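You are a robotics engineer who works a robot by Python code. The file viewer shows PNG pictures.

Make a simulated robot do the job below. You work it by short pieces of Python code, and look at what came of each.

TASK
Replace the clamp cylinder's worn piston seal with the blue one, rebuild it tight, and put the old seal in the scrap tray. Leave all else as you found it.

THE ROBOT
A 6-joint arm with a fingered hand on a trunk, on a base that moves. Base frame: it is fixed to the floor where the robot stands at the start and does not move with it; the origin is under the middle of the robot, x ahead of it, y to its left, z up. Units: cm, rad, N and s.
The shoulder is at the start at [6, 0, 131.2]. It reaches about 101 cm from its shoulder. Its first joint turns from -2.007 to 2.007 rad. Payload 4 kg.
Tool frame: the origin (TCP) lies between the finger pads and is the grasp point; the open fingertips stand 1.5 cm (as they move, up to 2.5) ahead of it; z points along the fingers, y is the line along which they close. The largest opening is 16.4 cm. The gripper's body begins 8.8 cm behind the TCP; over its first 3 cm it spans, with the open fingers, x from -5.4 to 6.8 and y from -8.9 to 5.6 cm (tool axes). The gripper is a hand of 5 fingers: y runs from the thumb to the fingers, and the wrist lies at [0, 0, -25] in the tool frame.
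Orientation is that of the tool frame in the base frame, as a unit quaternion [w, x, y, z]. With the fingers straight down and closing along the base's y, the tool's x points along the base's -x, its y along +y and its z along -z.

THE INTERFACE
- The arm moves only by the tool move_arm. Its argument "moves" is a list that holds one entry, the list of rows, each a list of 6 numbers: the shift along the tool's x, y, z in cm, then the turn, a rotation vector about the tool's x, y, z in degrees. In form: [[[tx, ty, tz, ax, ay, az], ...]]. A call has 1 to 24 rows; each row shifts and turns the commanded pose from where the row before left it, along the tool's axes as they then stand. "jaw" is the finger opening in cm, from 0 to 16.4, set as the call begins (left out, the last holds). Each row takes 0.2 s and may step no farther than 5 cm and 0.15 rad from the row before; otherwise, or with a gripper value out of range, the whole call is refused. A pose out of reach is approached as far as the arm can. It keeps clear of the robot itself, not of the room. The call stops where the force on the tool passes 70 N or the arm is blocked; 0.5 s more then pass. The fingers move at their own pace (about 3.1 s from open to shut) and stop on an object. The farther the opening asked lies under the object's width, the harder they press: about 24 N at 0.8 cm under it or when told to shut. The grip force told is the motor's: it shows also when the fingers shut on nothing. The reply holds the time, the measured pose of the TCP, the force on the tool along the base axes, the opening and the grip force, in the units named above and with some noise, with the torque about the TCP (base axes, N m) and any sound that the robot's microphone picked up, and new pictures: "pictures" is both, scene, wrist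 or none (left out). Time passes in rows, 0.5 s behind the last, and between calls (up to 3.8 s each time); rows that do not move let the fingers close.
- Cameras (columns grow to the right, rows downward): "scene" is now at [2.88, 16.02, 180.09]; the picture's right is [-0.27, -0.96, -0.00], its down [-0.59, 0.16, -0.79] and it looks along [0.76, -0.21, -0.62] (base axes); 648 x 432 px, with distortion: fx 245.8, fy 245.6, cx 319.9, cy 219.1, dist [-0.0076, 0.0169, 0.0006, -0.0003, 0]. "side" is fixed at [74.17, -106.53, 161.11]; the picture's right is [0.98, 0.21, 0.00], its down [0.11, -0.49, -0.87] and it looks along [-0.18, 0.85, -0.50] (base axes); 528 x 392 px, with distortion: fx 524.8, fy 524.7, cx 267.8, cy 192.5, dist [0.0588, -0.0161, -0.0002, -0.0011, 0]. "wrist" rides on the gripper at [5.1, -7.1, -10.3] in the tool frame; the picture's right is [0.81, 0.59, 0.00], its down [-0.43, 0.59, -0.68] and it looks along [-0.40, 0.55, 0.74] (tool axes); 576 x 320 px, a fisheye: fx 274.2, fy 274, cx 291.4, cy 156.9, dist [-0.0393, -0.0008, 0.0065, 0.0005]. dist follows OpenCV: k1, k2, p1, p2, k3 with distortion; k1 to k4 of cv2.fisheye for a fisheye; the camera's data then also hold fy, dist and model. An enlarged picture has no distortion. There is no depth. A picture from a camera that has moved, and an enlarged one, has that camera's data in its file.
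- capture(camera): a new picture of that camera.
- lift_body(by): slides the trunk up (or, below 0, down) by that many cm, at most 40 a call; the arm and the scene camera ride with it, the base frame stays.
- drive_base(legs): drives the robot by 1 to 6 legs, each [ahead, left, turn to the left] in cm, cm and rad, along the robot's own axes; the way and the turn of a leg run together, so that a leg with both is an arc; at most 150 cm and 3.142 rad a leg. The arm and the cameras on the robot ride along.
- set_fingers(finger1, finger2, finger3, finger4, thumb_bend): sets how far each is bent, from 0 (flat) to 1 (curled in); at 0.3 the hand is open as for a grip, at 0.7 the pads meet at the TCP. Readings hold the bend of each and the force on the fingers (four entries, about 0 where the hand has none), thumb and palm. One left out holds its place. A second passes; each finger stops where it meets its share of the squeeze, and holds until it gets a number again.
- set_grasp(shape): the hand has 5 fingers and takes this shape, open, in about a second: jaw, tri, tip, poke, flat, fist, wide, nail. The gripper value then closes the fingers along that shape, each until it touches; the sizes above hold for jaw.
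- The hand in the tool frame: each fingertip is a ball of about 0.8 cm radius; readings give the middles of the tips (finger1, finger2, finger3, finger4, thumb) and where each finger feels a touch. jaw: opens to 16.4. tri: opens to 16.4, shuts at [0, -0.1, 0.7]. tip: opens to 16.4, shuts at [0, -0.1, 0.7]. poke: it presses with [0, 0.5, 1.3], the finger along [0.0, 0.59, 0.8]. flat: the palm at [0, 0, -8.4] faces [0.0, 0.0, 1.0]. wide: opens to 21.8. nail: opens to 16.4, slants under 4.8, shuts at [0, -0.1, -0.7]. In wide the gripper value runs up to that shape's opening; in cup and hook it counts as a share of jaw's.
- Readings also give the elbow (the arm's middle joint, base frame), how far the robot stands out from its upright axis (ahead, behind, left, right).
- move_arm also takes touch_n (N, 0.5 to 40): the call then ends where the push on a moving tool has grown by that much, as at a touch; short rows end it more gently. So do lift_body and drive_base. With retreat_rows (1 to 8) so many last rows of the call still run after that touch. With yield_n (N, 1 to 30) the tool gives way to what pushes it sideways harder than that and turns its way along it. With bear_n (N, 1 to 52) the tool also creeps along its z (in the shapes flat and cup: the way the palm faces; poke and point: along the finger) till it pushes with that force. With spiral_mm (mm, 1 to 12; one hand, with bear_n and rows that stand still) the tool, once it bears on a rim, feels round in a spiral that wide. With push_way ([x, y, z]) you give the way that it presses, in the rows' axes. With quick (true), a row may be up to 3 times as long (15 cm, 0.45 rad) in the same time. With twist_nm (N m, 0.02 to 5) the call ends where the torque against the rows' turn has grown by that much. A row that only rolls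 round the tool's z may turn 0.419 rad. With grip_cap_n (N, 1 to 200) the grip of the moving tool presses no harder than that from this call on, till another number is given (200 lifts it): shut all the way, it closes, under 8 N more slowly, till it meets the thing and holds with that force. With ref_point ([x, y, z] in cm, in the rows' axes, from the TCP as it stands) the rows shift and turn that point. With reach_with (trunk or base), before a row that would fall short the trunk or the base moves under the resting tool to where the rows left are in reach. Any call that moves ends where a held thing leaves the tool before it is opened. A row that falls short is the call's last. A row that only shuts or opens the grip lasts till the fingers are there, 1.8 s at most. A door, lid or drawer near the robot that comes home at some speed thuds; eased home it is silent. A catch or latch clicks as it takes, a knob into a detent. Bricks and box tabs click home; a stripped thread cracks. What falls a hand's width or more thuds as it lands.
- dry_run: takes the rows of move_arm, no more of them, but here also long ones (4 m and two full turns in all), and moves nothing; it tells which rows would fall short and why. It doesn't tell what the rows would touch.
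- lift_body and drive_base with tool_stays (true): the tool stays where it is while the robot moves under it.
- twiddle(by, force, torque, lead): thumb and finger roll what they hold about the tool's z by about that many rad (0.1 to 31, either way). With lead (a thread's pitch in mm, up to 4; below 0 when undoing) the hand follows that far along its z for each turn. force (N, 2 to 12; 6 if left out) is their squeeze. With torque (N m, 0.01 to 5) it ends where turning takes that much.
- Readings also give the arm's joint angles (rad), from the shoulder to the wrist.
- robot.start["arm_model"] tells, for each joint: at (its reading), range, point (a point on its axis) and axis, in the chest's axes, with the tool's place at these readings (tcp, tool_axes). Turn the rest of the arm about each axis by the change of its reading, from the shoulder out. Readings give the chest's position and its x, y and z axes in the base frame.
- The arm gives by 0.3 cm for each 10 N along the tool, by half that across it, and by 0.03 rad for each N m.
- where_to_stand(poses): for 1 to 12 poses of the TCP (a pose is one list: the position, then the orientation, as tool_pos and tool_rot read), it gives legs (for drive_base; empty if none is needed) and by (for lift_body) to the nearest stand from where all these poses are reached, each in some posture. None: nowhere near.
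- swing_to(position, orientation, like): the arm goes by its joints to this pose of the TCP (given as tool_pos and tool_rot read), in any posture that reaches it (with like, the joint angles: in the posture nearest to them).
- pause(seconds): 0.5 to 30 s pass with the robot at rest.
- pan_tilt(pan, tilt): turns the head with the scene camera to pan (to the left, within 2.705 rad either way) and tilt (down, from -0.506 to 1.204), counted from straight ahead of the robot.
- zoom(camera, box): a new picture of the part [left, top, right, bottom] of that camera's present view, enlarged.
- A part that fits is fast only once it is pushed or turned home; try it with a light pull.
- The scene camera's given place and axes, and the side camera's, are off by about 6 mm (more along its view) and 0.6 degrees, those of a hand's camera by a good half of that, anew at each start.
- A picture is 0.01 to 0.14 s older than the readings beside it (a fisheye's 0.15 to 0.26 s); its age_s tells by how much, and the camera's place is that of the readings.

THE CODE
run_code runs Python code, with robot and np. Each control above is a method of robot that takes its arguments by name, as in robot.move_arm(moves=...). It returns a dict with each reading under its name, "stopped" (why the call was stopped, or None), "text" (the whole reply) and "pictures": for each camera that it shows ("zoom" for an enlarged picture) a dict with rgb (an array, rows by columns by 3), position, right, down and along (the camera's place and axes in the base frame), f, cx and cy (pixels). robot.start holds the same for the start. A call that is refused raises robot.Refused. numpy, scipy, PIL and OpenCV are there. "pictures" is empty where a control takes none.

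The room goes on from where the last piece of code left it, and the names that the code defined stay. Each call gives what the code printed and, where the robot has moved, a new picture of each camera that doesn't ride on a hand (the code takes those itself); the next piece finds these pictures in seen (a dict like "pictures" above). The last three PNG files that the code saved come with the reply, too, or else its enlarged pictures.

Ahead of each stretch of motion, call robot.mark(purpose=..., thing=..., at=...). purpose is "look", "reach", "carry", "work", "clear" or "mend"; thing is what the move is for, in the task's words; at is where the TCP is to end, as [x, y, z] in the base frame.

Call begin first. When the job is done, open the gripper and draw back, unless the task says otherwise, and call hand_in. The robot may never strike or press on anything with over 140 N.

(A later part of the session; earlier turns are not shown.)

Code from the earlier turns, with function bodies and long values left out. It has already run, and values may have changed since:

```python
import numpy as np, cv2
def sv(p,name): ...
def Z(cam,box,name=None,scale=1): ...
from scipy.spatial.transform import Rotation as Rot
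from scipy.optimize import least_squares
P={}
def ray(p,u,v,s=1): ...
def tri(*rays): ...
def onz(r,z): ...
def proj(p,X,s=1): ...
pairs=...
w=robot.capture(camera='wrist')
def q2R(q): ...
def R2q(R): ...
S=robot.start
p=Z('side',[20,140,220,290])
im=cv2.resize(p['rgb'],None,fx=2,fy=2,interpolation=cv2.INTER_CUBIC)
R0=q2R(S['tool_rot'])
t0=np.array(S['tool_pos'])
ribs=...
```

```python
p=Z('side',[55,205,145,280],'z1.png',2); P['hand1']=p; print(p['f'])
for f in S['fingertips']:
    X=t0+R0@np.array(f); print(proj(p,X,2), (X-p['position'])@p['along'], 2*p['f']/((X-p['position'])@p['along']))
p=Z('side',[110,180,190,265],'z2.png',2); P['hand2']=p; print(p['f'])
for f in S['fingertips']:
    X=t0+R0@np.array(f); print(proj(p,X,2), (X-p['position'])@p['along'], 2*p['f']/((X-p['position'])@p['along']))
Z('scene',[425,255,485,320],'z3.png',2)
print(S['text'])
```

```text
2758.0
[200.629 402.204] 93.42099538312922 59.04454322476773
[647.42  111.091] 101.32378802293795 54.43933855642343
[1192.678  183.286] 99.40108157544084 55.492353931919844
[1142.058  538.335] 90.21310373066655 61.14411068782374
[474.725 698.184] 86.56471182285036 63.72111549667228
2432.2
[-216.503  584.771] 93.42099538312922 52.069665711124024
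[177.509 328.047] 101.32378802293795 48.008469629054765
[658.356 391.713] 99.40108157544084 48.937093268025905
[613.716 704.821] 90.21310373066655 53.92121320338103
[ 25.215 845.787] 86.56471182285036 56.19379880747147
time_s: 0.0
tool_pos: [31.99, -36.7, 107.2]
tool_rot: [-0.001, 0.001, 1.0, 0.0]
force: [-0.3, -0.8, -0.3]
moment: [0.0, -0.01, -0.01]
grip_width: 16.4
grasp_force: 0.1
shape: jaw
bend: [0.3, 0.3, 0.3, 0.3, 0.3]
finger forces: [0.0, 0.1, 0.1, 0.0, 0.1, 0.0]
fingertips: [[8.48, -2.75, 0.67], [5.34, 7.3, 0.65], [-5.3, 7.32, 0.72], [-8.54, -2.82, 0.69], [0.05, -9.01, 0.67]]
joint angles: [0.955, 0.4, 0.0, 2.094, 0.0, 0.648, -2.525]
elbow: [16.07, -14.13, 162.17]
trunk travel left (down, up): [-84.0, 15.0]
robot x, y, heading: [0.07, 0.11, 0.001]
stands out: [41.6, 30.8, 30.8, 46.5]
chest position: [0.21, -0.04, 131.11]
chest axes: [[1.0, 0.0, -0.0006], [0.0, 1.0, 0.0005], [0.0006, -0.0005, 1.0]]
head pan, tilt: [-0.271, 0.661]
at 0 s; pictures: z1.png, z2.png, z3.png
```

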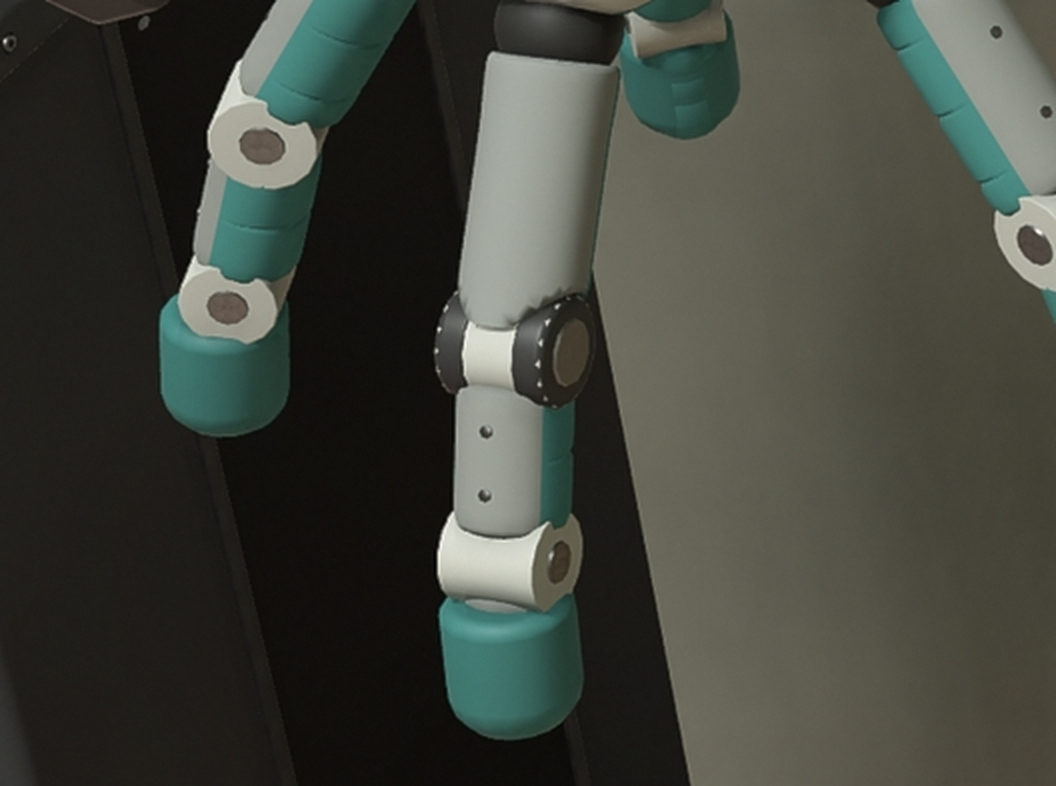

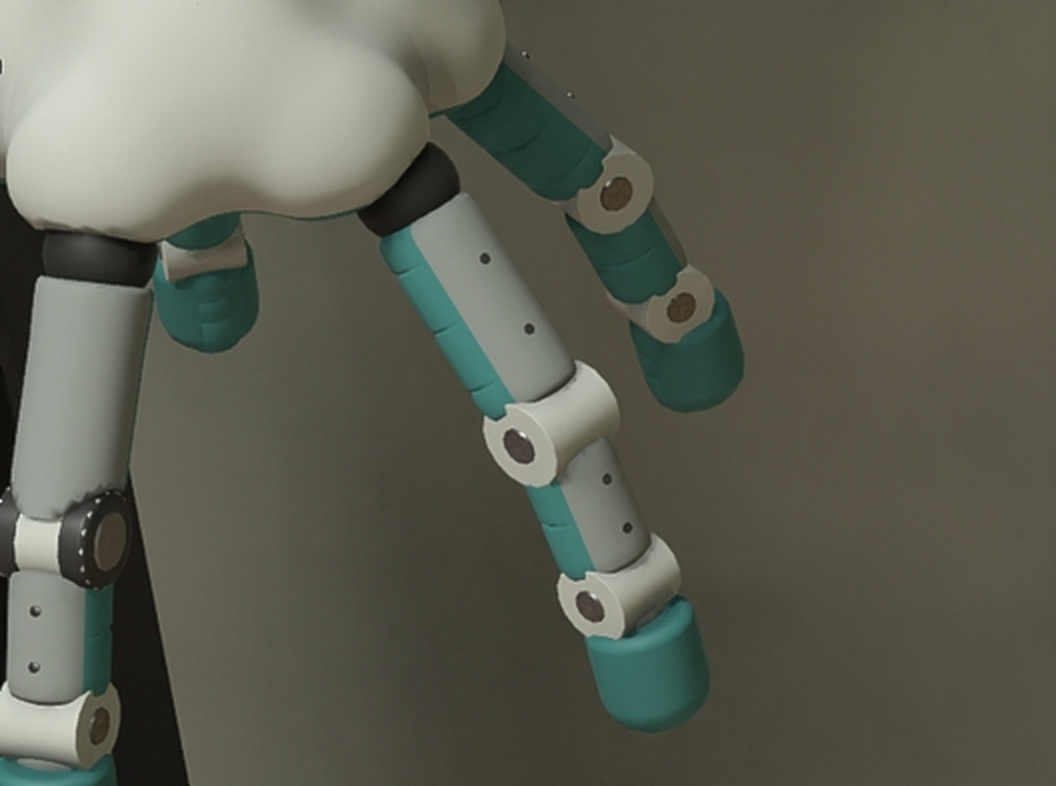

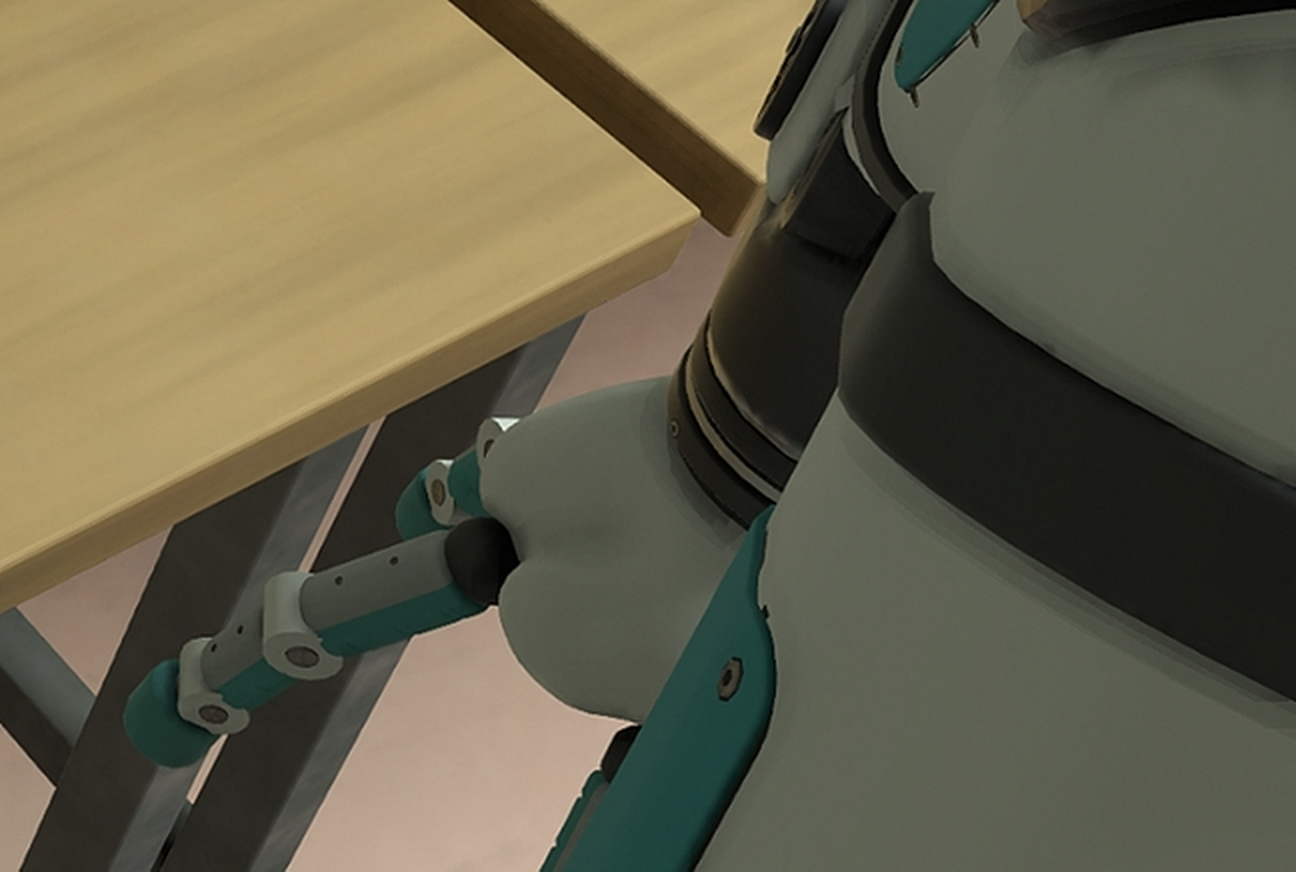

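```python
import time
TH=np.radians(11.3)
U=np.array([np.cos(TH),np.sin(TH),0]);V=np.array([-np.sin(TH),np.cos(TH),0]);ZZ=np.array([0,0,1.])
RD=np.diag([-1.,1,-1])
def Ryaw(deg): return Rot.from_euler('z',deg,degrees=True).as_matrix()@RD
class St: pass
st=St(); st.r=robot.start; st.cp=np.array(robot.start['tool_pos'],float); st.cR=q2R(robot.start['tool_rot'])
LOG=[]
def pose(r=None):
    r=r or st.r
    return np.array(r['tool_pos'],float),q2R(r['tool_rot'])
def upd(r,show=True):
    st.r=r; LOG.append({k:v for k,v in r.items() if k!='pictures'})
    if show: rep(r)
    return r
def rep(r):
    p,R=pose(r)
    e=Rot.from_matrix(R@st.cR.T).as_rotvec()
    print(f"t={r['time_s']} pos={p} d={p-st.cp} rot_err={np.degrees(e).round(2)} F={r['force']} M={r['moment']} w={r['grip_width']} g={r['grasp_force']} ff={r['finger forces']} stop={r['stopped']}")
    for l in r['text'].split('\n'):
        k=l.split(':')[0]
        if k not in ('time_s','tool_pos','tool_rot','force','moment','grip_width','grasp_force','shape','bend','finger forces','fingertips','joint angles','elbow','trunk travel left (down, up)','robot x, y, heading','stands out','chest position','chest axes','head pan, tilt') and l.strip(): print('   >',l)
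def rows_from(poses,p0=None,R0=None):
    p=st.cp if p0 is None else p0; R=st.cR if R0 is None else R0; rows=[]
    for q,Q in poses:
        rows.append([float(x) for x in list(R.T@(q-p))+list(np.degrees(Rot.from_matrix(R.T@Q).as_rotvec()))]); p,R=q,Q
    return rows
def path(wps,R1=None,vmax=4.0,wmax=0.13,blend=3.0,rspan=(0,1),nmin=2,ease=True):
    # rounded polyline from the commanded pose through wps, eased at both ends
    pts=[st.cp]+[np.array(w,float) for w in wps]
    R0=st.cR; R1=R0 if R1 is None else R1
    D=[pts[0]]
    for i in range(1,len(pts)-1):
        a,b,c=pts[i-1],pts[i],pts[i+1]
        la,lc=np.linalg.norm(b-a),np.linalg.norm(c-b)
        if la<1e-6 or lc<1e-6: continue
        bl=blend[i-1] if hasattr(blend,'__len__') else blend
        p1=b+(a-b)/la*min(bl,la*(0.5 if i>1 else 1)); p2=b+(c-b)/lc*min(bl,lc*(0.5 if i<len(pts)-2 else 1))
        for t in np.linspace(0,1,12): D.append((1-t)**2*p1+2*t*(1-t)*b+t*t*p2)
    D.append(pts[-1]); D=np.array(D)
    s=np.r_[0,np.cumsum(np.linalg.norm(np.diff(D,axis=0),axis=1))]; L=s[-1]
    rv=Rot.from_matrix(R1@R0.T).as_rotvec(); A=np.linalg.norm(rv)
    n=nmin
    while True:
        k=np.arange(n)+0.5
        w=np.minimum(1,np.minimum(k,n-k)/2.5) if ease else np.ones(n)
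        f=np.r_[0,np.cumsum(w)/w.sum()]
        g=np.clip((f-rspan[0])/(rspan[1]-rspan[0]),0,1)
        if np.diff(f).max()*L<=vmax and np.diff(g).max()*A<=wmax: break
        n+=1
    out=[]
    for fi,gi in zip(f[1:],g[1:]):
        out.append((np.array([np.interp(fi*L,s,D[:,j]) for j in range(3)]) if L>1e-9 else D[-1],Rot.from_rotvec(rv*gi).as_matrix()@R0))
    return out
def run(poses,show=True,**kw):
    r=None
    for i in range(0,len(poses),24):
        ch=poses[i:i+24]; k=dict(kw)
        if i+24<len(poses): k.pop('pictures',None)
        r=robot.move_arm(moves=[rows_from(ch)],**k)
        st.cp,st.cR=ch[-1]
        upd(r,show)
        if r['stopped'] or 'bear_n' in kw or 'yield_n' in kw:
            st.cp=pose(r)[0]
            if r['stopped']: break
    return r
def go(wps,R1=None,vmax=4.0,blend=3.0,rspan=(0,1),nmin=2,ease=True,wmax=0.13,**kw):
    return run(path(wps,R1,vmax=vmax,blend=blend,rspan=rspan,nmin=nmin,ease=ease,wmax=wmax),**kw)
C=np.array([63.87,-8.68,0])
robot.mark(purpose='reach',thing='rod wiper of the clamp cylinder',at=[63.9,-8.7,111])
r=upd(robot.set_grasp(shape='tip')); print(r['fingertips'],r['bend'])
r=go([[48,-22,114],C+[0,0,111]],Ryaw(11.3),blend=12,jaw=4.5,pictures='wrist'); print(r['text'])
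sv(r['pictures']['wrist'],'z1.png')
Z('side',[240,60,400,240],'z2.png',2)
```

```text
t=0.9 pos=[ 31.96 -36.73 107.23] d=[-0.03 -0.03  0.03] rot_err=[ 0.11 -0.   -0.  ] F=[0.7, -0.6, -0.8] M=[0.02, -0.02, -0.02] w=16.4 g=0.1 ff=[0.0, 0.0, 0.0, 0.0, 0.0, 0.1] stop=None
[[11.01, -3.58, -0.85], [5.34, 7.3, 0.65], [-5.3, 7.32, 0.72], [-11.03, -3.62, -0.87], [0.05, -9.01, 0.67]] [0.08, 0.3, 0.3, 0.08, 0.21]
t=4.2 pos=[ 63.79  -8.43 111.04] d=[-0.08  0.25  0.04] rot_err=[ 0.02 -0.23 -0.05] F=[-0.6, 0.3, 0.4] M=[-0.04, 0.03, -0.01] w=4.41 g=0.0 ff=[0.1, 0.1, 0.0, 0.0, 0.0, 0.1] stop=None
   > joints allow a turn about the tool's z of: [4.887, -1.047]
time_s: 4.2
tool_pos: [63.79, -8.43, 111.04]
tool_rot: [0.002, -0.098, 0.995, 0.0]
force: [-0.6, 0.3, 0.4]
moment: [-0.04, 0.03, -0.01]
grip_width: 4.41
grasp_force: 0.0
shape: tip
bend: [0.0, 0.59, 0.59, 0.0, 0.59]
finger forces: [0.1, 0.1, 0.0, 0.0, 0.0, 0.1]
fingertips: [[11.08, -3.64, -0.93], [1.67, 2.46, 0.7], [-1.71, 2.39, 0.7], [-11.09, -3.55, -0.9], [0.02, -3.01, 0.54]]
joint angles: [0.147, 0.62, 0.0, 1.604, 0.002, 0.913, -1.916]
elbow: [29.42, -3.43, 158.06]
joints allow a turn about the tool's z of: [4.887, -1.047]
trunk travel left (down, up): [-84.0, 15.0]
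robot x, y, heading: [0.07, 0.11, 0.001]
stands out: [76.6, 30.8, 30.8, 30.8]
chest position: [0.2, 0.14, 131.23]
chest axes: [[1.0, 0.0, -0.0018], [0.0, 1.0, -0.0005], [0.0018, 0.0005, 1.0]]
head pan, tilt: [-0.271, 0.661]
at 4 s; pictures: scene, side, z1.png, z2.png
```

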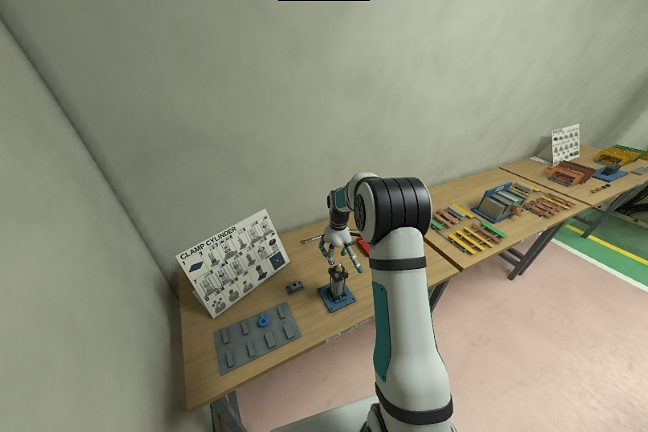

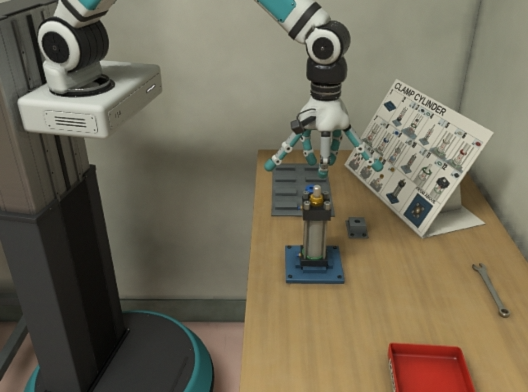

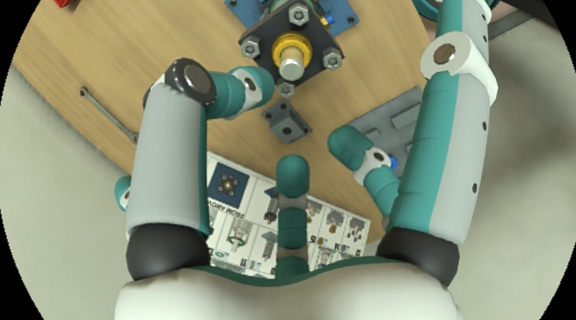

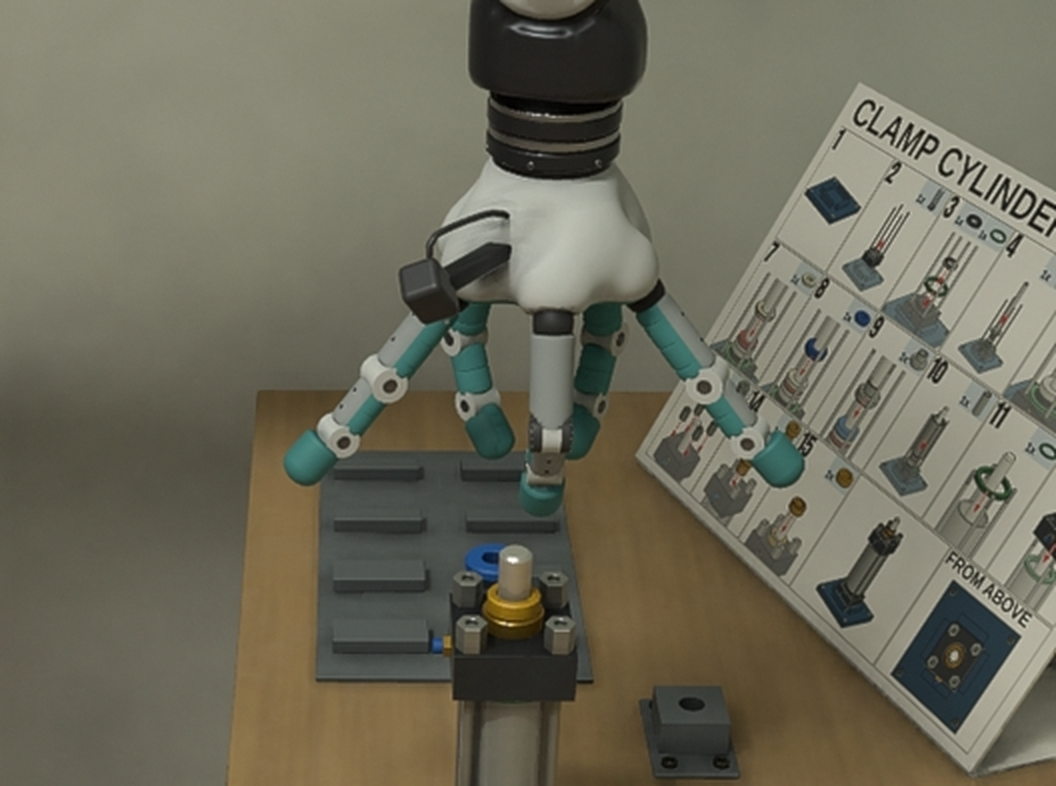

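```python
r=upd(robot.pause(seconds=0.5)); print(r['chest position'],r['fingertips'])
P['w1']=Z('wrist',[225,0,360,110],'z1.png',2); print({k:v for k,v in P['w1'].items() if k!='rgb'})
P['s1']=Z('side',[255,85,395,190],'z2.png',2)
P['c1']=Z('scene',[295,205,375,290],'z3.png',2)
POSE={'1':(pose(),np.array(r['fingertips']))}
```

```text
t=4.7 pos=[ 63.79  -8.43 111.05] d=[-0.08  0.25  0.05] rot_err=[-0.09 -0.24 -0.05] F=[0.0, -0.4, 0.5] M=[0.0, 0.04, -0.01] w=4.42 g=0.1 ff=[0.0, 0.0, 0.0, 0.0, 0.0, 0.0] stop=None
   > mean force: [0.3, 0.0, 0.02]
[0.2, 0.15, 131.23] [[11.2, -3.54, -0.94], [1.67, 2.46, 0.7], [-1.71, 2.39, 0.7], [-11.2, -3.59, -1.0], [0.02, -3.01, 0.54]]
{'position': array([ 60.09, -16.39, 121.43]), 'right': array([-0.909,  0.417, -0.001]), 'down': array([0.307, 0.669, 0.677]), 'along': array([ 0.283,  0.615, -0.736]), 'f': 994.1, 'cx': 282.9, 'cy': 709.3, 'age_s': 0.187}
at 5 s; pictures: scene, side, z1.png, z2.png, z3.png
```

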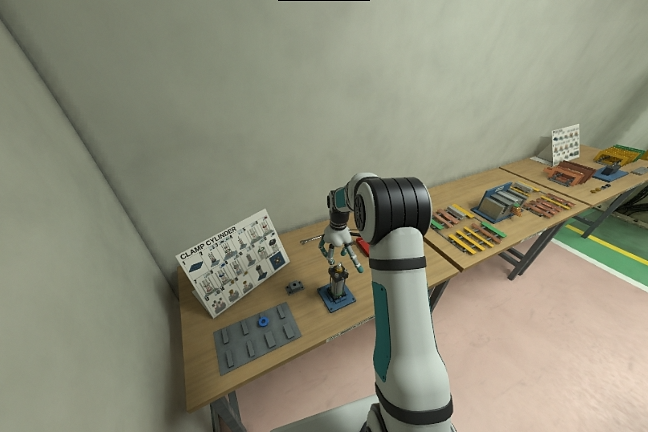

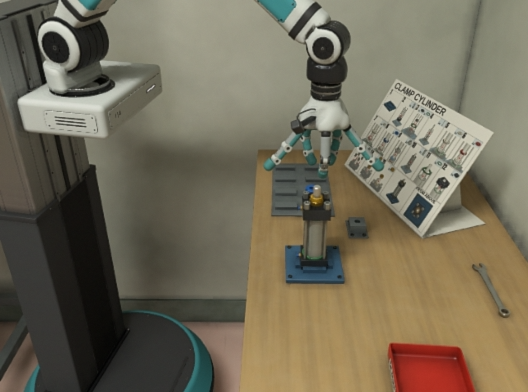

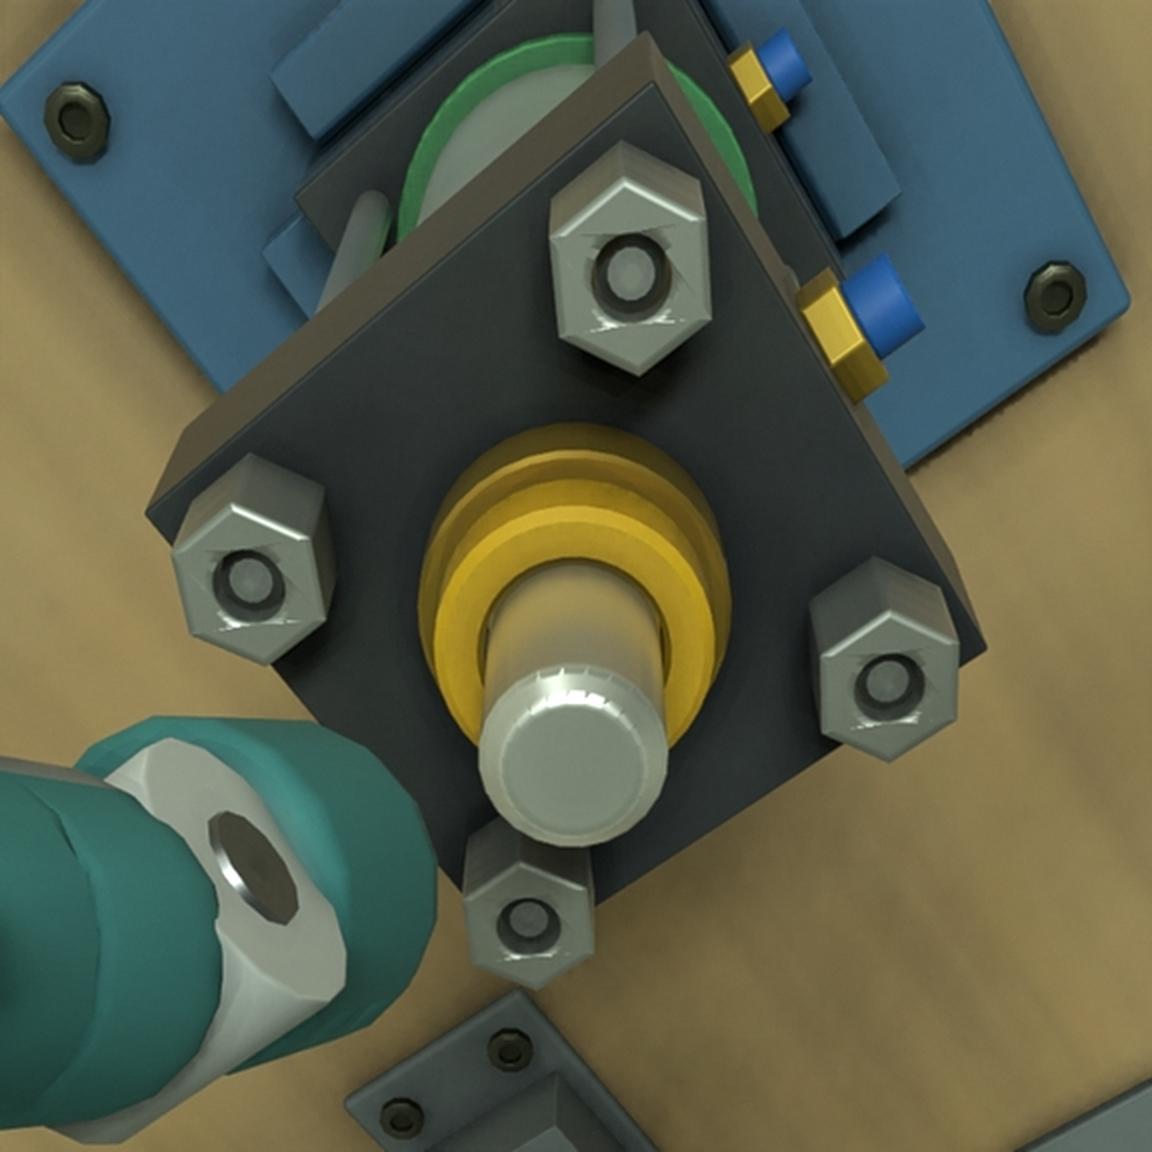

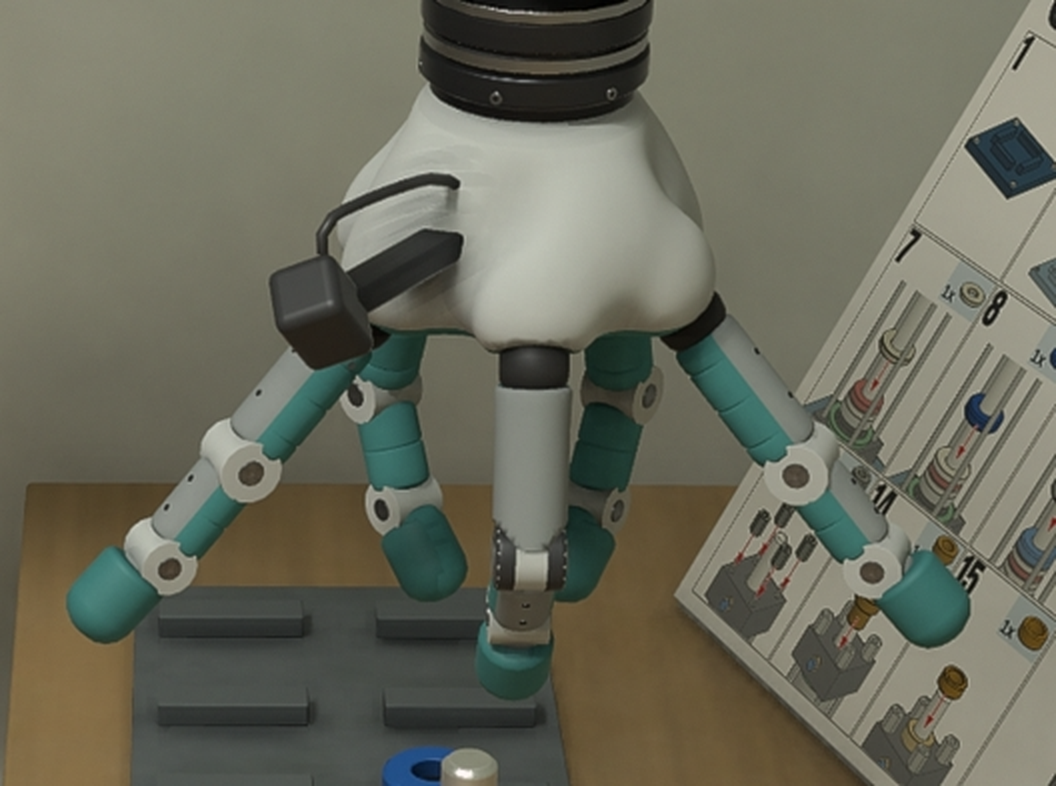

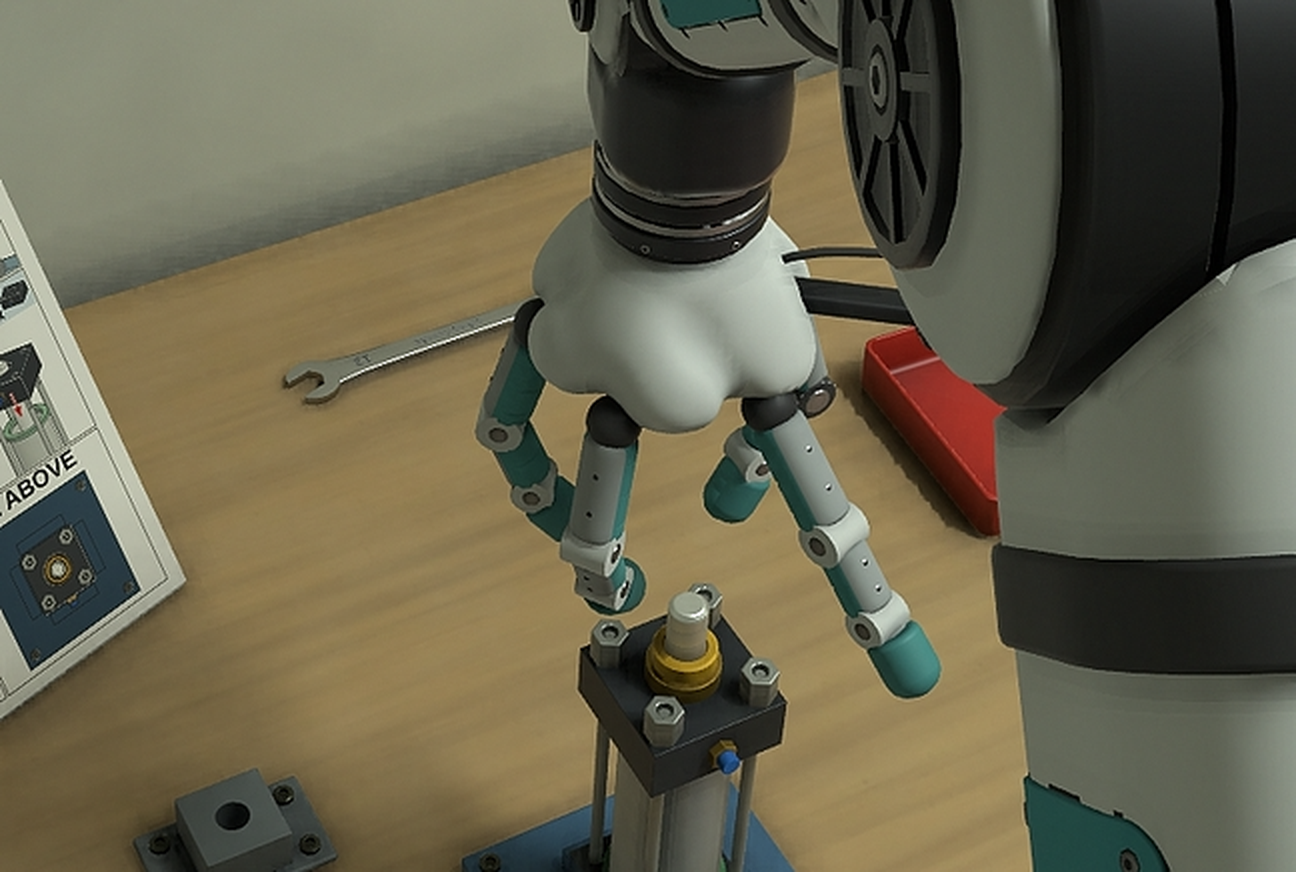

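```python
P['w1b']=Z('wrist',[200,50,400,215]); p=P['w1b']
im=cv2.resize(p['rgb'],None,fx=2,fy=2,interpolation=cv2.INTER_CUBIC)
(t1,R1),F1=POSE['1']
for f in F1:
    uv=proj(p,t1+R1@f,2); print(uv); 
    if np.abs(uv).max()<3000: cv2.circle(im,tuple(int(round(a)) for a in uv),3,(255,0,0),-1)
sv(im,'z1.png')
for nm,fn in (('s1','z2.png'),('c1','z3.png')):
    p=P[nm]; im=cv2.resize(p['rgb'],None,fx=2,fy=2,interpolation=cv2.INTER_CUBIC)
    for f in F1:
        uv=proj(p,t1+R1@f,2); print(nm,uv)
for k,uv,z in [('rod',(574,764),106.3),('n--',(631,268),103.6),('n+-',(249,581),103.6),('n-+',(889,686),103.6),('n++',(529,924),103.6)]:
    print(k,onz(ray(P['w1'],*uv,2),z))
print(P['c1']['position'],P['c1']['along'],P['scCyl']['position'],P['scCyl']['along'])
```

```text
[2019.771 -757.947]
[782.986 697.387]
[519.358 824.091]
[-507.889  986.366]
[317.587 414.74 ]
s1 [ 83.723 625.27 ]
s1 [422.424 581.735]
s1 [541.19  583.446]
s1 [914.562 628.574]
s1 [493.499 666.738]
c1 [948.753 691.296]
c1 [657.55  594.959]
c1 [614.541 533.225]
c1 [631.763 300.738]
c1 [762.034 513.015]
rod [ 62.902 -10.145 106.3  ]
n-- [ 61.287 -12.582 103.6  ]
n+- [ 65.303 -11.745 103.6  ]
n-+ [ 60.493  -8.509 103.6  ]
n++ [ 64.496  -7.712 103.6  ]
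[  3.1   16.2  180.07] [ 0.759 -0.211 -0.616] [  2.88  16.02 180.09] [ 0.76  -0.21  -0.615]
at 5 s; pictures: z1.png
```

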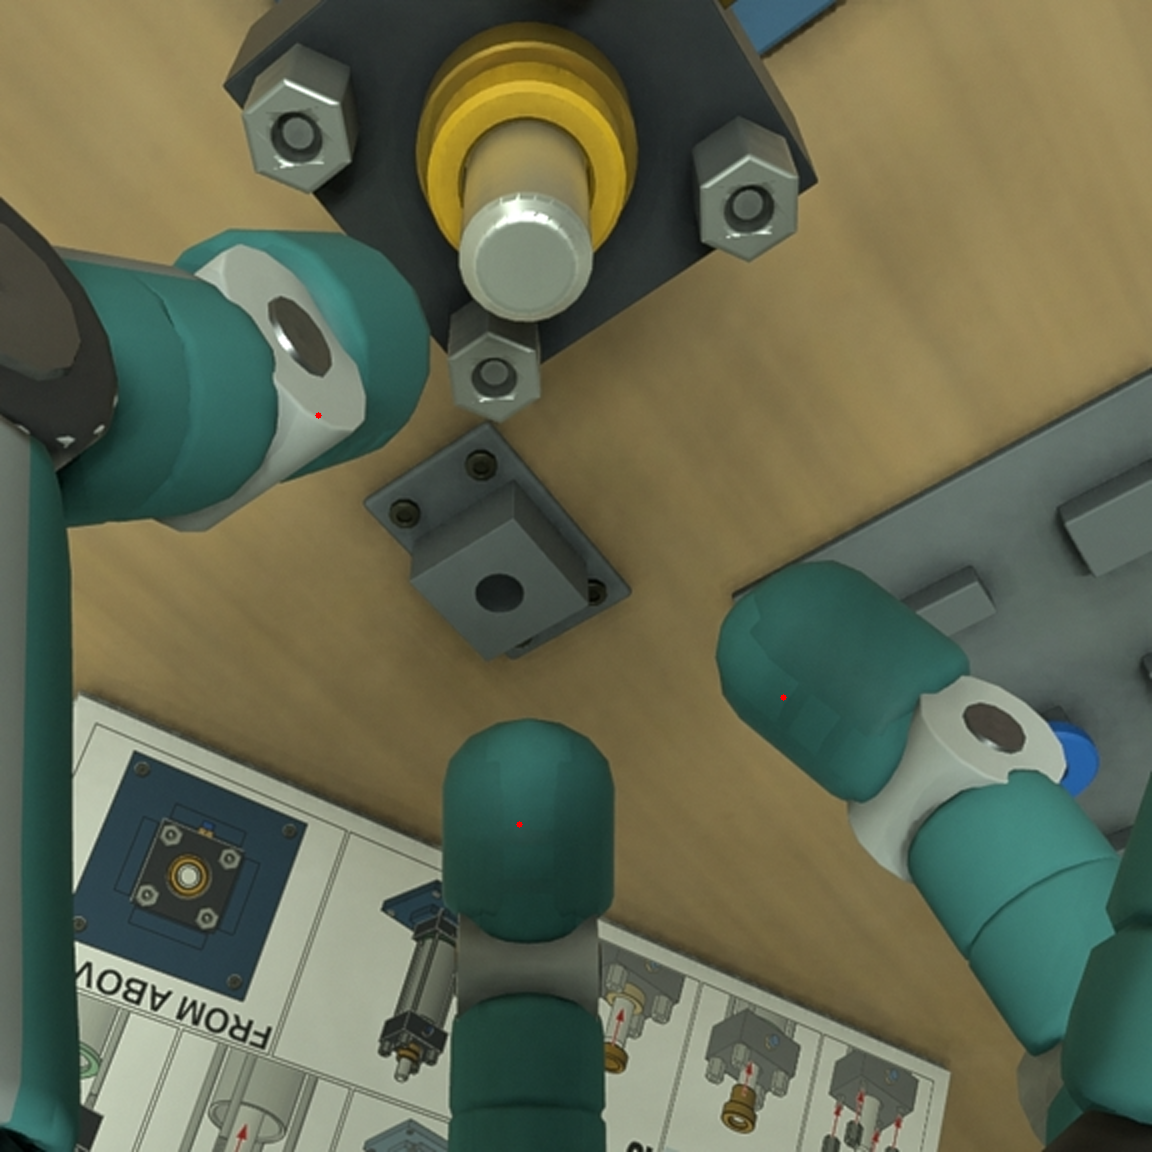

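```python
POSE['0']=((t0,R0),np.array(S['fingertips']))
CAMOF={'sideTop':'side','sideBot':'side','sideAll':'side','hand0':'side','hand1':'side','hand2':'side','s1':'side','scCyl':'scene','scMat':'scene','scTray':'scene','c1':'scene','w1':'wrist','w1b':'wrist'}
WOBS=[]  # name, pic, u, v, scale
def W(n,pic,u,v,s=2): WOBS.append((n,pic,u,v,s))
nm={'rodtop':'rod','nut -x -y':'n--','nut +x -y':'n+-','nut -x +y':'n-+','nut +x +y':'n++','head -x-y top':'h--','head -x-y bot':'hb--','head -x+y top':'h-+','bolt -x-y':'b--','bolt -x+y':'b-+','bolt +x+y':'b++','plate -x-y top':'pl--','plate -x-y bot':'plb--','cap -x-y top':'cap--'}
for k,(a,b) in pairs.items():
    W(nm[k],*a);W(nm[k],*b)
for n,u,v in [('n--',631,272),('n+-',249,583),('n-+',889,686),('n++',529,924),('rod',574,766),('h--',655,83),('h+-',146,513),('h-+',986,651),('hb--',647,31),('b+-',77,121),('b-+',1055,297)]: W(n,'w1',u,v)
W('h+-','sideTop',728,466);W('b+-','sideBot',824,618)
W('holder','sideAll',373,179,1);W('holder','scTray',153,701);W('holder','w1b',499,593);W('holder','c1',232,816)
W('seal','sideTop',476,169);W('seal','scMat',706,268)
W('m+-','sideTop',775,537);W('m+-','scMat',940,68);W('m+-','w1b',732,594)
W('m--','sideAll',123,161,1);W('m--','scMat',1101,420);W('m-+','sideAll',126,11,1);W('m-+','scMat',266,824);W('m++','sideAll',282,11,1);W('m++','scMat',190,381)
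for n,u,v in [('rod',688,608),('n--',761,670),('n-+',664,709),('n++',609,633)]: W(n,'c1',u,v)
PHI=np.radians([-18,54,126,198,270])
HOBS=[] # pic, pose, finger, state, joint, sign, u, v, sigma(cm)
for row in [('hand1','0',0,'A','P',-1,262,146),('hand1','0',0,'A','D',-1,228,308),('hand2','0',3,'A','P',1,518,446),('hand2','0',3,'A','D',1,590,605),('hand2','0',2,'A','P',1,615,193),('hand2','0',2,'A','D',1,681,307),
 ('s1','1',0,'B','P',-1,252,473),('s1','1',0,'B','D',-1,170,568),('s1','1',3,'B','P',1,796,476),('s1','1',3,'B','D',1,869,571),('s1','1',1,'C','P',-1,355,396),('s1','1',1,'C','D',-1,380,510),('s1','1',2,'C','P',1,649,397),('s1','1',2,'C','D',1,618,510),
 ('c1','1',0,'B','P',1,819,547),('c1','1',0,'B','D',1,862,632),('c1','1',2,'C','P',-1,499,436),('c1','1',2,'C','D',-1,531,498),('c1','1',1,'C','P',-1,616,556),('w1b','1',1,'C','D',-1,995,727)]: HOBS.append(row+(0.04,))
for row in [('hand1','0',0,'A','T',0,225,372),('hand1','0',4,'A','T',0,512,669),('hand1','0',1,'A','T',0,681,79),('hand2','0',2,'A','T',0,690,356),('hand2','0',3,'A','T',0,650,671),
 ('s1','1',0,'B','T',0,107,602),('s1','1',3,'B','T',0,931,606),('s1','1',1,'C','T',0,429,563),('s1','1',4,'C','T',0,513,661),('c1','1',0,'B','T',0,910,667),('c1','1',4,'C','T',0,733,494),('w1b','1',2,'C','T',0,528.5,804),('w1b','1',1,'C','T',0,812,655)]: HOBS.append(row+(0.08,))
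CAL={c:np.zeros(6) for c in('side','scene','wrist')}
def fix(p,cam,cal=None):
    c=(cal or CAL)[cam]; M=np.array([p['right'],p['down'],p['along']],float).T
    u_,_,vt=np.linalg.svd(M); M=u_@vt
    q=dict(p); q['position']=np.array(p['position'],float)+M@c[:3]; M2=M@Rot.from_rotvec(c[3:]).as_matrix()
    q['right'],q['down'],q['along']=M2.T; return q
def bundle(verbose=True):
    global CAL,PT,HJ
    names=sorted({o[0] for o in WOBS}); 
    X0=[tri(*[ray(fix(P[o[1]],CAMOF[o[1]]),o[2],o[3],o[4]) for o in WOBS if o[0]==n])[0] for n in names]
    hj0={'AP':[7.5,-4.5],'AD':[9,-1.2],'BP':[8,-5],'BD':[10.4,-2.4],'CP':[5.5,-4],'CD':[4,-1]}; hk=list(hj0)
    x0=np.r_[np.concatenate([CAL[c] for c in('side','scene','wrist')]),np.ravel([hj0[k] for k in hk]),[1.05,1.0,0.25],np.ravel(X0)]
    def unpack(x):
        cal={c:x[6*i:6*i+6] for i,c in enumerate(('side','scene','wrist'))}
        hj={k:x[18+2*i:20+2*i] for i,k in enumerate(hk)}; wP,wD,dl=x[30:33]
        return cal,hj,wP,wD,dl,dict(zip(names,x[33:].reshape(-1,3)))
    def res(x,lab=False):
        cal,hj,wP,wD,dl,pt=unpack(x); out=[];L=[]; Q={k:fix(P[k],CAMOF[k],cal) for k in CAMOF if k in P}
        def e(pic,X,u,v,s,sig):
            q=Q[pic]; d=(X-q['position'])@q['along']; return (proj(q,X,s)-[u,v])/s/q['f']*d/sig
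        for n,pic,u,v,s in WOBS:
            out+=list(e(pic,pt[n],u,v,s,0.05 if n[0] in 'nrhb' else 0.1));L.append((n,pic))
        for pic,ps,fi,stt,j,sg,u,v,sig in HOBS:
            (t,R),F=POSE[ps]; rad=np.array([np.cos(PHI[fi]),np.sin(PHI[fi]),0]); tan=np.array([-rad[1],rad[0],0])
            if j=='T':
                D=rad*hj[stt+'D'][0]+ZZ*hj[stt+'D'][1]; d=F[fi]-D; X=F[fi]-dl*d/np.linalg.norm(d)
            else: X=rad*hj[stt+j][0]+ZZ*hj[stt+j][1]+sg*tan*(wP if j=='P' else wD)
            out+=list(e(pic,t+R@X,u,v,2,sig));L.append((pic,fi,j))
        if lab: return np.array(out).reshape(-1,2),L
        for c,(a,b) in (('side',(0.6,0.0105)),('scene',(0.6,0.0105)),('wrist',(0.35,0.006))):
            out+=list(cal[c][:3]/a)+list(cal[c][3:]/b)
        for g in (['n--','n+-','n-+','n++'],['b--','b+-','b-+','b++'],['h--','h+-','h-+'],['m--','m+-','m-+','m++']):
            zs=np.array([pt[k][2] for k in g]); out+=list((zs-zs.mean())/0.03)
        out+=list((np.mean([pt[k][:2] for k in('n--','n+-','n-+','n++')],0)-np.mean([pt[k][:2] for k in('b--','b+-','b-+','b++')],0))/0.08)
        out+=[(dl-0.25)/0.15]
        return np.array(out)
    s=least_squares(res,x0,loss='soft_l1',f_scale=2)
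    cal,HJ,wP,wD,dl,PT=unpack(s.x); CAL={k:v.copy() for k,v in cal.items()}
    if verbose:
        cov=np.linalg.inv(s.jac.T@s.jac); sd=np.sqrt(np.diag(cov))
        for i,c in enumerate(CAL): print(c,CAL[c][:3],np.degrees(CAL[c][3:]),'+-',sd[6*i:6*i+3])
        print(HJ,wP,wD,dl,'cost',s.cost)
        for i,n in enumerate(names): print(n,PT[n],sd[33+3*i:36+3*i])
        r_,L=res(s.x,True); print([(l,e.round(1)) for l,e in zip(L,r_) if np.abs(e).max()>2])
bundle()
```

```text
side [-0.392  0.003 -0.295] [-0.221 -0.076  0.078] +- [0.22  0.214 0.084]
scene [ 0.389 -0.091 -0.042] [-0.479  0.515 -0.449] +- [0.303 0.258 0.258]
wrist [-0.017  0.368 -0.411] [-0.315 -0.306 -0.158] +- [0.054 0.07  0.099]
{'AP': array([ 7.415, -4.619]), 'AD': array([ 8.587, -1.441]), 'BP': array([ 7.891, -4.929]), 'BD': array([10.097, -2.391]), 'CP': array([ 5.901, -3.803]), 'CD': array([ 4.654, -0.705])} 0.8745672242703091 0.806221056143203 0.22750269087792424 cost 42.26602157691817
b++ [67.517 -3.288 86.29 ] [0.06  0.101 0.108]
b+- [ 69.673 -14.045  86.289] [0.056 0.085 0.106]
b-+ [56.757 -5.457 86.284] [0.056 0.087 0.106]
b-- [ 58.905 -16.214  86.29 ] [0.055 0.092 0.106]
cap-- [ 60.844 -13.188  88.507] [0.087 0.12  0.144]
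h+- [ 66.713 -12.113 101.955] [0.043 0.068 0.089]
h-+ [ 59.754  -7.467 101.97 ] [0.043 0.059 0.088]
h-- [ 60.867 -13.284 101.965] [0.038 0.057 0.087]
hb-- [ 60.883 -13.286  99.384] [0.039 0.061 0.094]
holder [72.053  7.324 87.377] [0.067 0.111 0.126]
m++ [59.981 42.128 85.084] [0.141 0.204 0.159]
m+- [65.895 12.237 85.076] [0.095 0.141 0.155]
m-+ [43.35  38.757 85.079] [0.139 0.187 0.159]
m-- [49.328  8.92  85.085] [0.102 0.13  0.155]
n++ [ 64.871  -7.235 103.363] [0.037 0.054 0.084]
n+- [ 65.735 -11.487 103.385] [0.039 0.058 0.085]
n-+ [ 60.679  -8.093 103.368] [0.035 0.05  0.083]
n-- [ 61.508 -12.329 103.377] [0.035 0.052 0.083]
pl-- [ 58.157 -17.298  85.93 ] [0.088 0.123 0.148]
plb-- [ 58.154 -17.328  84.855] [0.088 0.125 0.15 ]
rod [ 63.178  -9.739 106.056] [0.037 0.047 0.089]
seal [58.22  22.561 87.056] [0.115 0.152 0.174]
[(('hand1', 0, 'T'), array([ 3.1, -0.3])), (('hand2', 2, 'T'), array([-1.4,  2.3])), (('s1', 1, 'T'), array([ 2.6, -1.1])), (('s1', 4, 'T'), array([-0.1, -3.8]))]
at 5 s; pictures: none, as the robot has not moved
```

```python
TH=np.radians(11.4);U=np.array([np.cos(TH),np.sin(TH),0]);V=np.array([-np.sin(TH),np.cos(TH),0])
C=np.array([63.20,-9.77,0])
def B(u,v,z): return C+U*u+V*v+ZZ*z
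def toB(X): d=np.array(X)-C; return np.array([d@U,d@V,d[2]])
def circ(c,r,n=120,ax=None):
    a=np.linspace(0,2*np.pi,n); return np.array(c)+r*(np.outer(np.cos(a),U)+np.outer(np.sin(a),V))
def overlay(p,cam,curves,name,s=2,pts=()):
    q=fix(p,cam); im=cv2.resize(p['rgb'],None,fx=s,fy=s,interpolation=cv2.INTER_CUBIC)
    cols=[(255,0,0),(0,255,255),(255,0,255),(0,255,0),(255,255,255),(255,128,0)]
    for i,c in enumerate(curves):
        uv=proj(q,c,s)
        for a in uv[::2]:
            if np.abs(a).max()<5000: cv2.circle(im,(int(a[0]*16),int(a[1]*16)),14,cols[i%6],-1,cv2.LINE_AA,4)
    for X in pts:
        a=proj(q,X,s)
        if np.abs(a).max()<5000: cv2.drawMarker(im,(int(round(a[0])),int(round(a[1]))),(255,0,0),cv2.MARKER_CROSS,12,1)
    sv(im,name)
cs=[circ(B(0,0,101.96),1.45),circ(B(0,0,102.9),1.45),circ(B(0,0,103.7),1.25),circ(B(0,0,105.85),0.8),circ(B(0,0,88.9),2.55),circ(B(0,0,99.0),2.55)]
overlay(P['w1'],'wrist',cs,'z1.png');overlay(P['sideTop'],'side',cs+[circ([58.22,22.56,87.06],2.0),circ([58.22,22.56,86.4],2.0),circ([58.22,22.56,87.06],.85)],'z2.png')
overlay(P['sideBot'],'side',[circ(B(0,0,88.9),2.55),circ(B(0,0,88.5),2.55),circ(B(0,0,88.9),2.25),circ(B(0,0,93),2.25)],'z3.png')
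for k in PT: print(k,toB(PT[k]))
q=fix(P['scMat'],'scene')
for rb in ribs:
    c=np.array([onz(ray(q,u,v,2),86.25) for u,v in rb]); print(toB(c.mean(0)))
```

```text
b++ [ 5.513  5.501 86.29 ]
b+- [ 5.501 -5.47  86.289]
b-+ [-5.463  5.501 86.284]
b-- [-5.484 -5.468 86.29 ]
cap-- [-2.986 -2.885 88.507]
h+- [  2.981  -2.991 101.955]
h-+ [ -2.923   2.939 101.97 ]
h-- [ -2.982  -2.983 101.965]
hb-- [-2.967 -2.988 99.384]
holder [12.057 15.007 87.377]
m++ [ 7.102 51.51  85.084]
m+- [ 6.992 21.04  85.076]
m-+ [-9.866 51.493 85.079]
m-- [-9.904 21.063 85.085]
n++ [  2.139   2.154 103.363]
n+- [  2.145  -2.184 103.385]
n-+ [ -2.139   2.142 103.368]
n-- [ -2.165  -2.174 103.377]
pl-- [-6.432 -6.382 85.93 ]
plb-- [-6.44  -6.412 84.855]
rod [ -0.015   0.035 106.056]
seal [ 1.509 32.678 87.056]
[ 2.899 24.977 86.25 ]
[ 2.849 32.46  86.25 ]
[ 2.93  39.943 86.25 ]
[ 2.971 47.424 86.25 ]
[-6.071 24.967 86.25 ]
[-6.02  32.452 86.25 ]
[-6.034 39.95  86.25 ]
[-6.024 47.415 86.25 ]
at 5 s; pictures: z1.png, z2.png, z3.png
```

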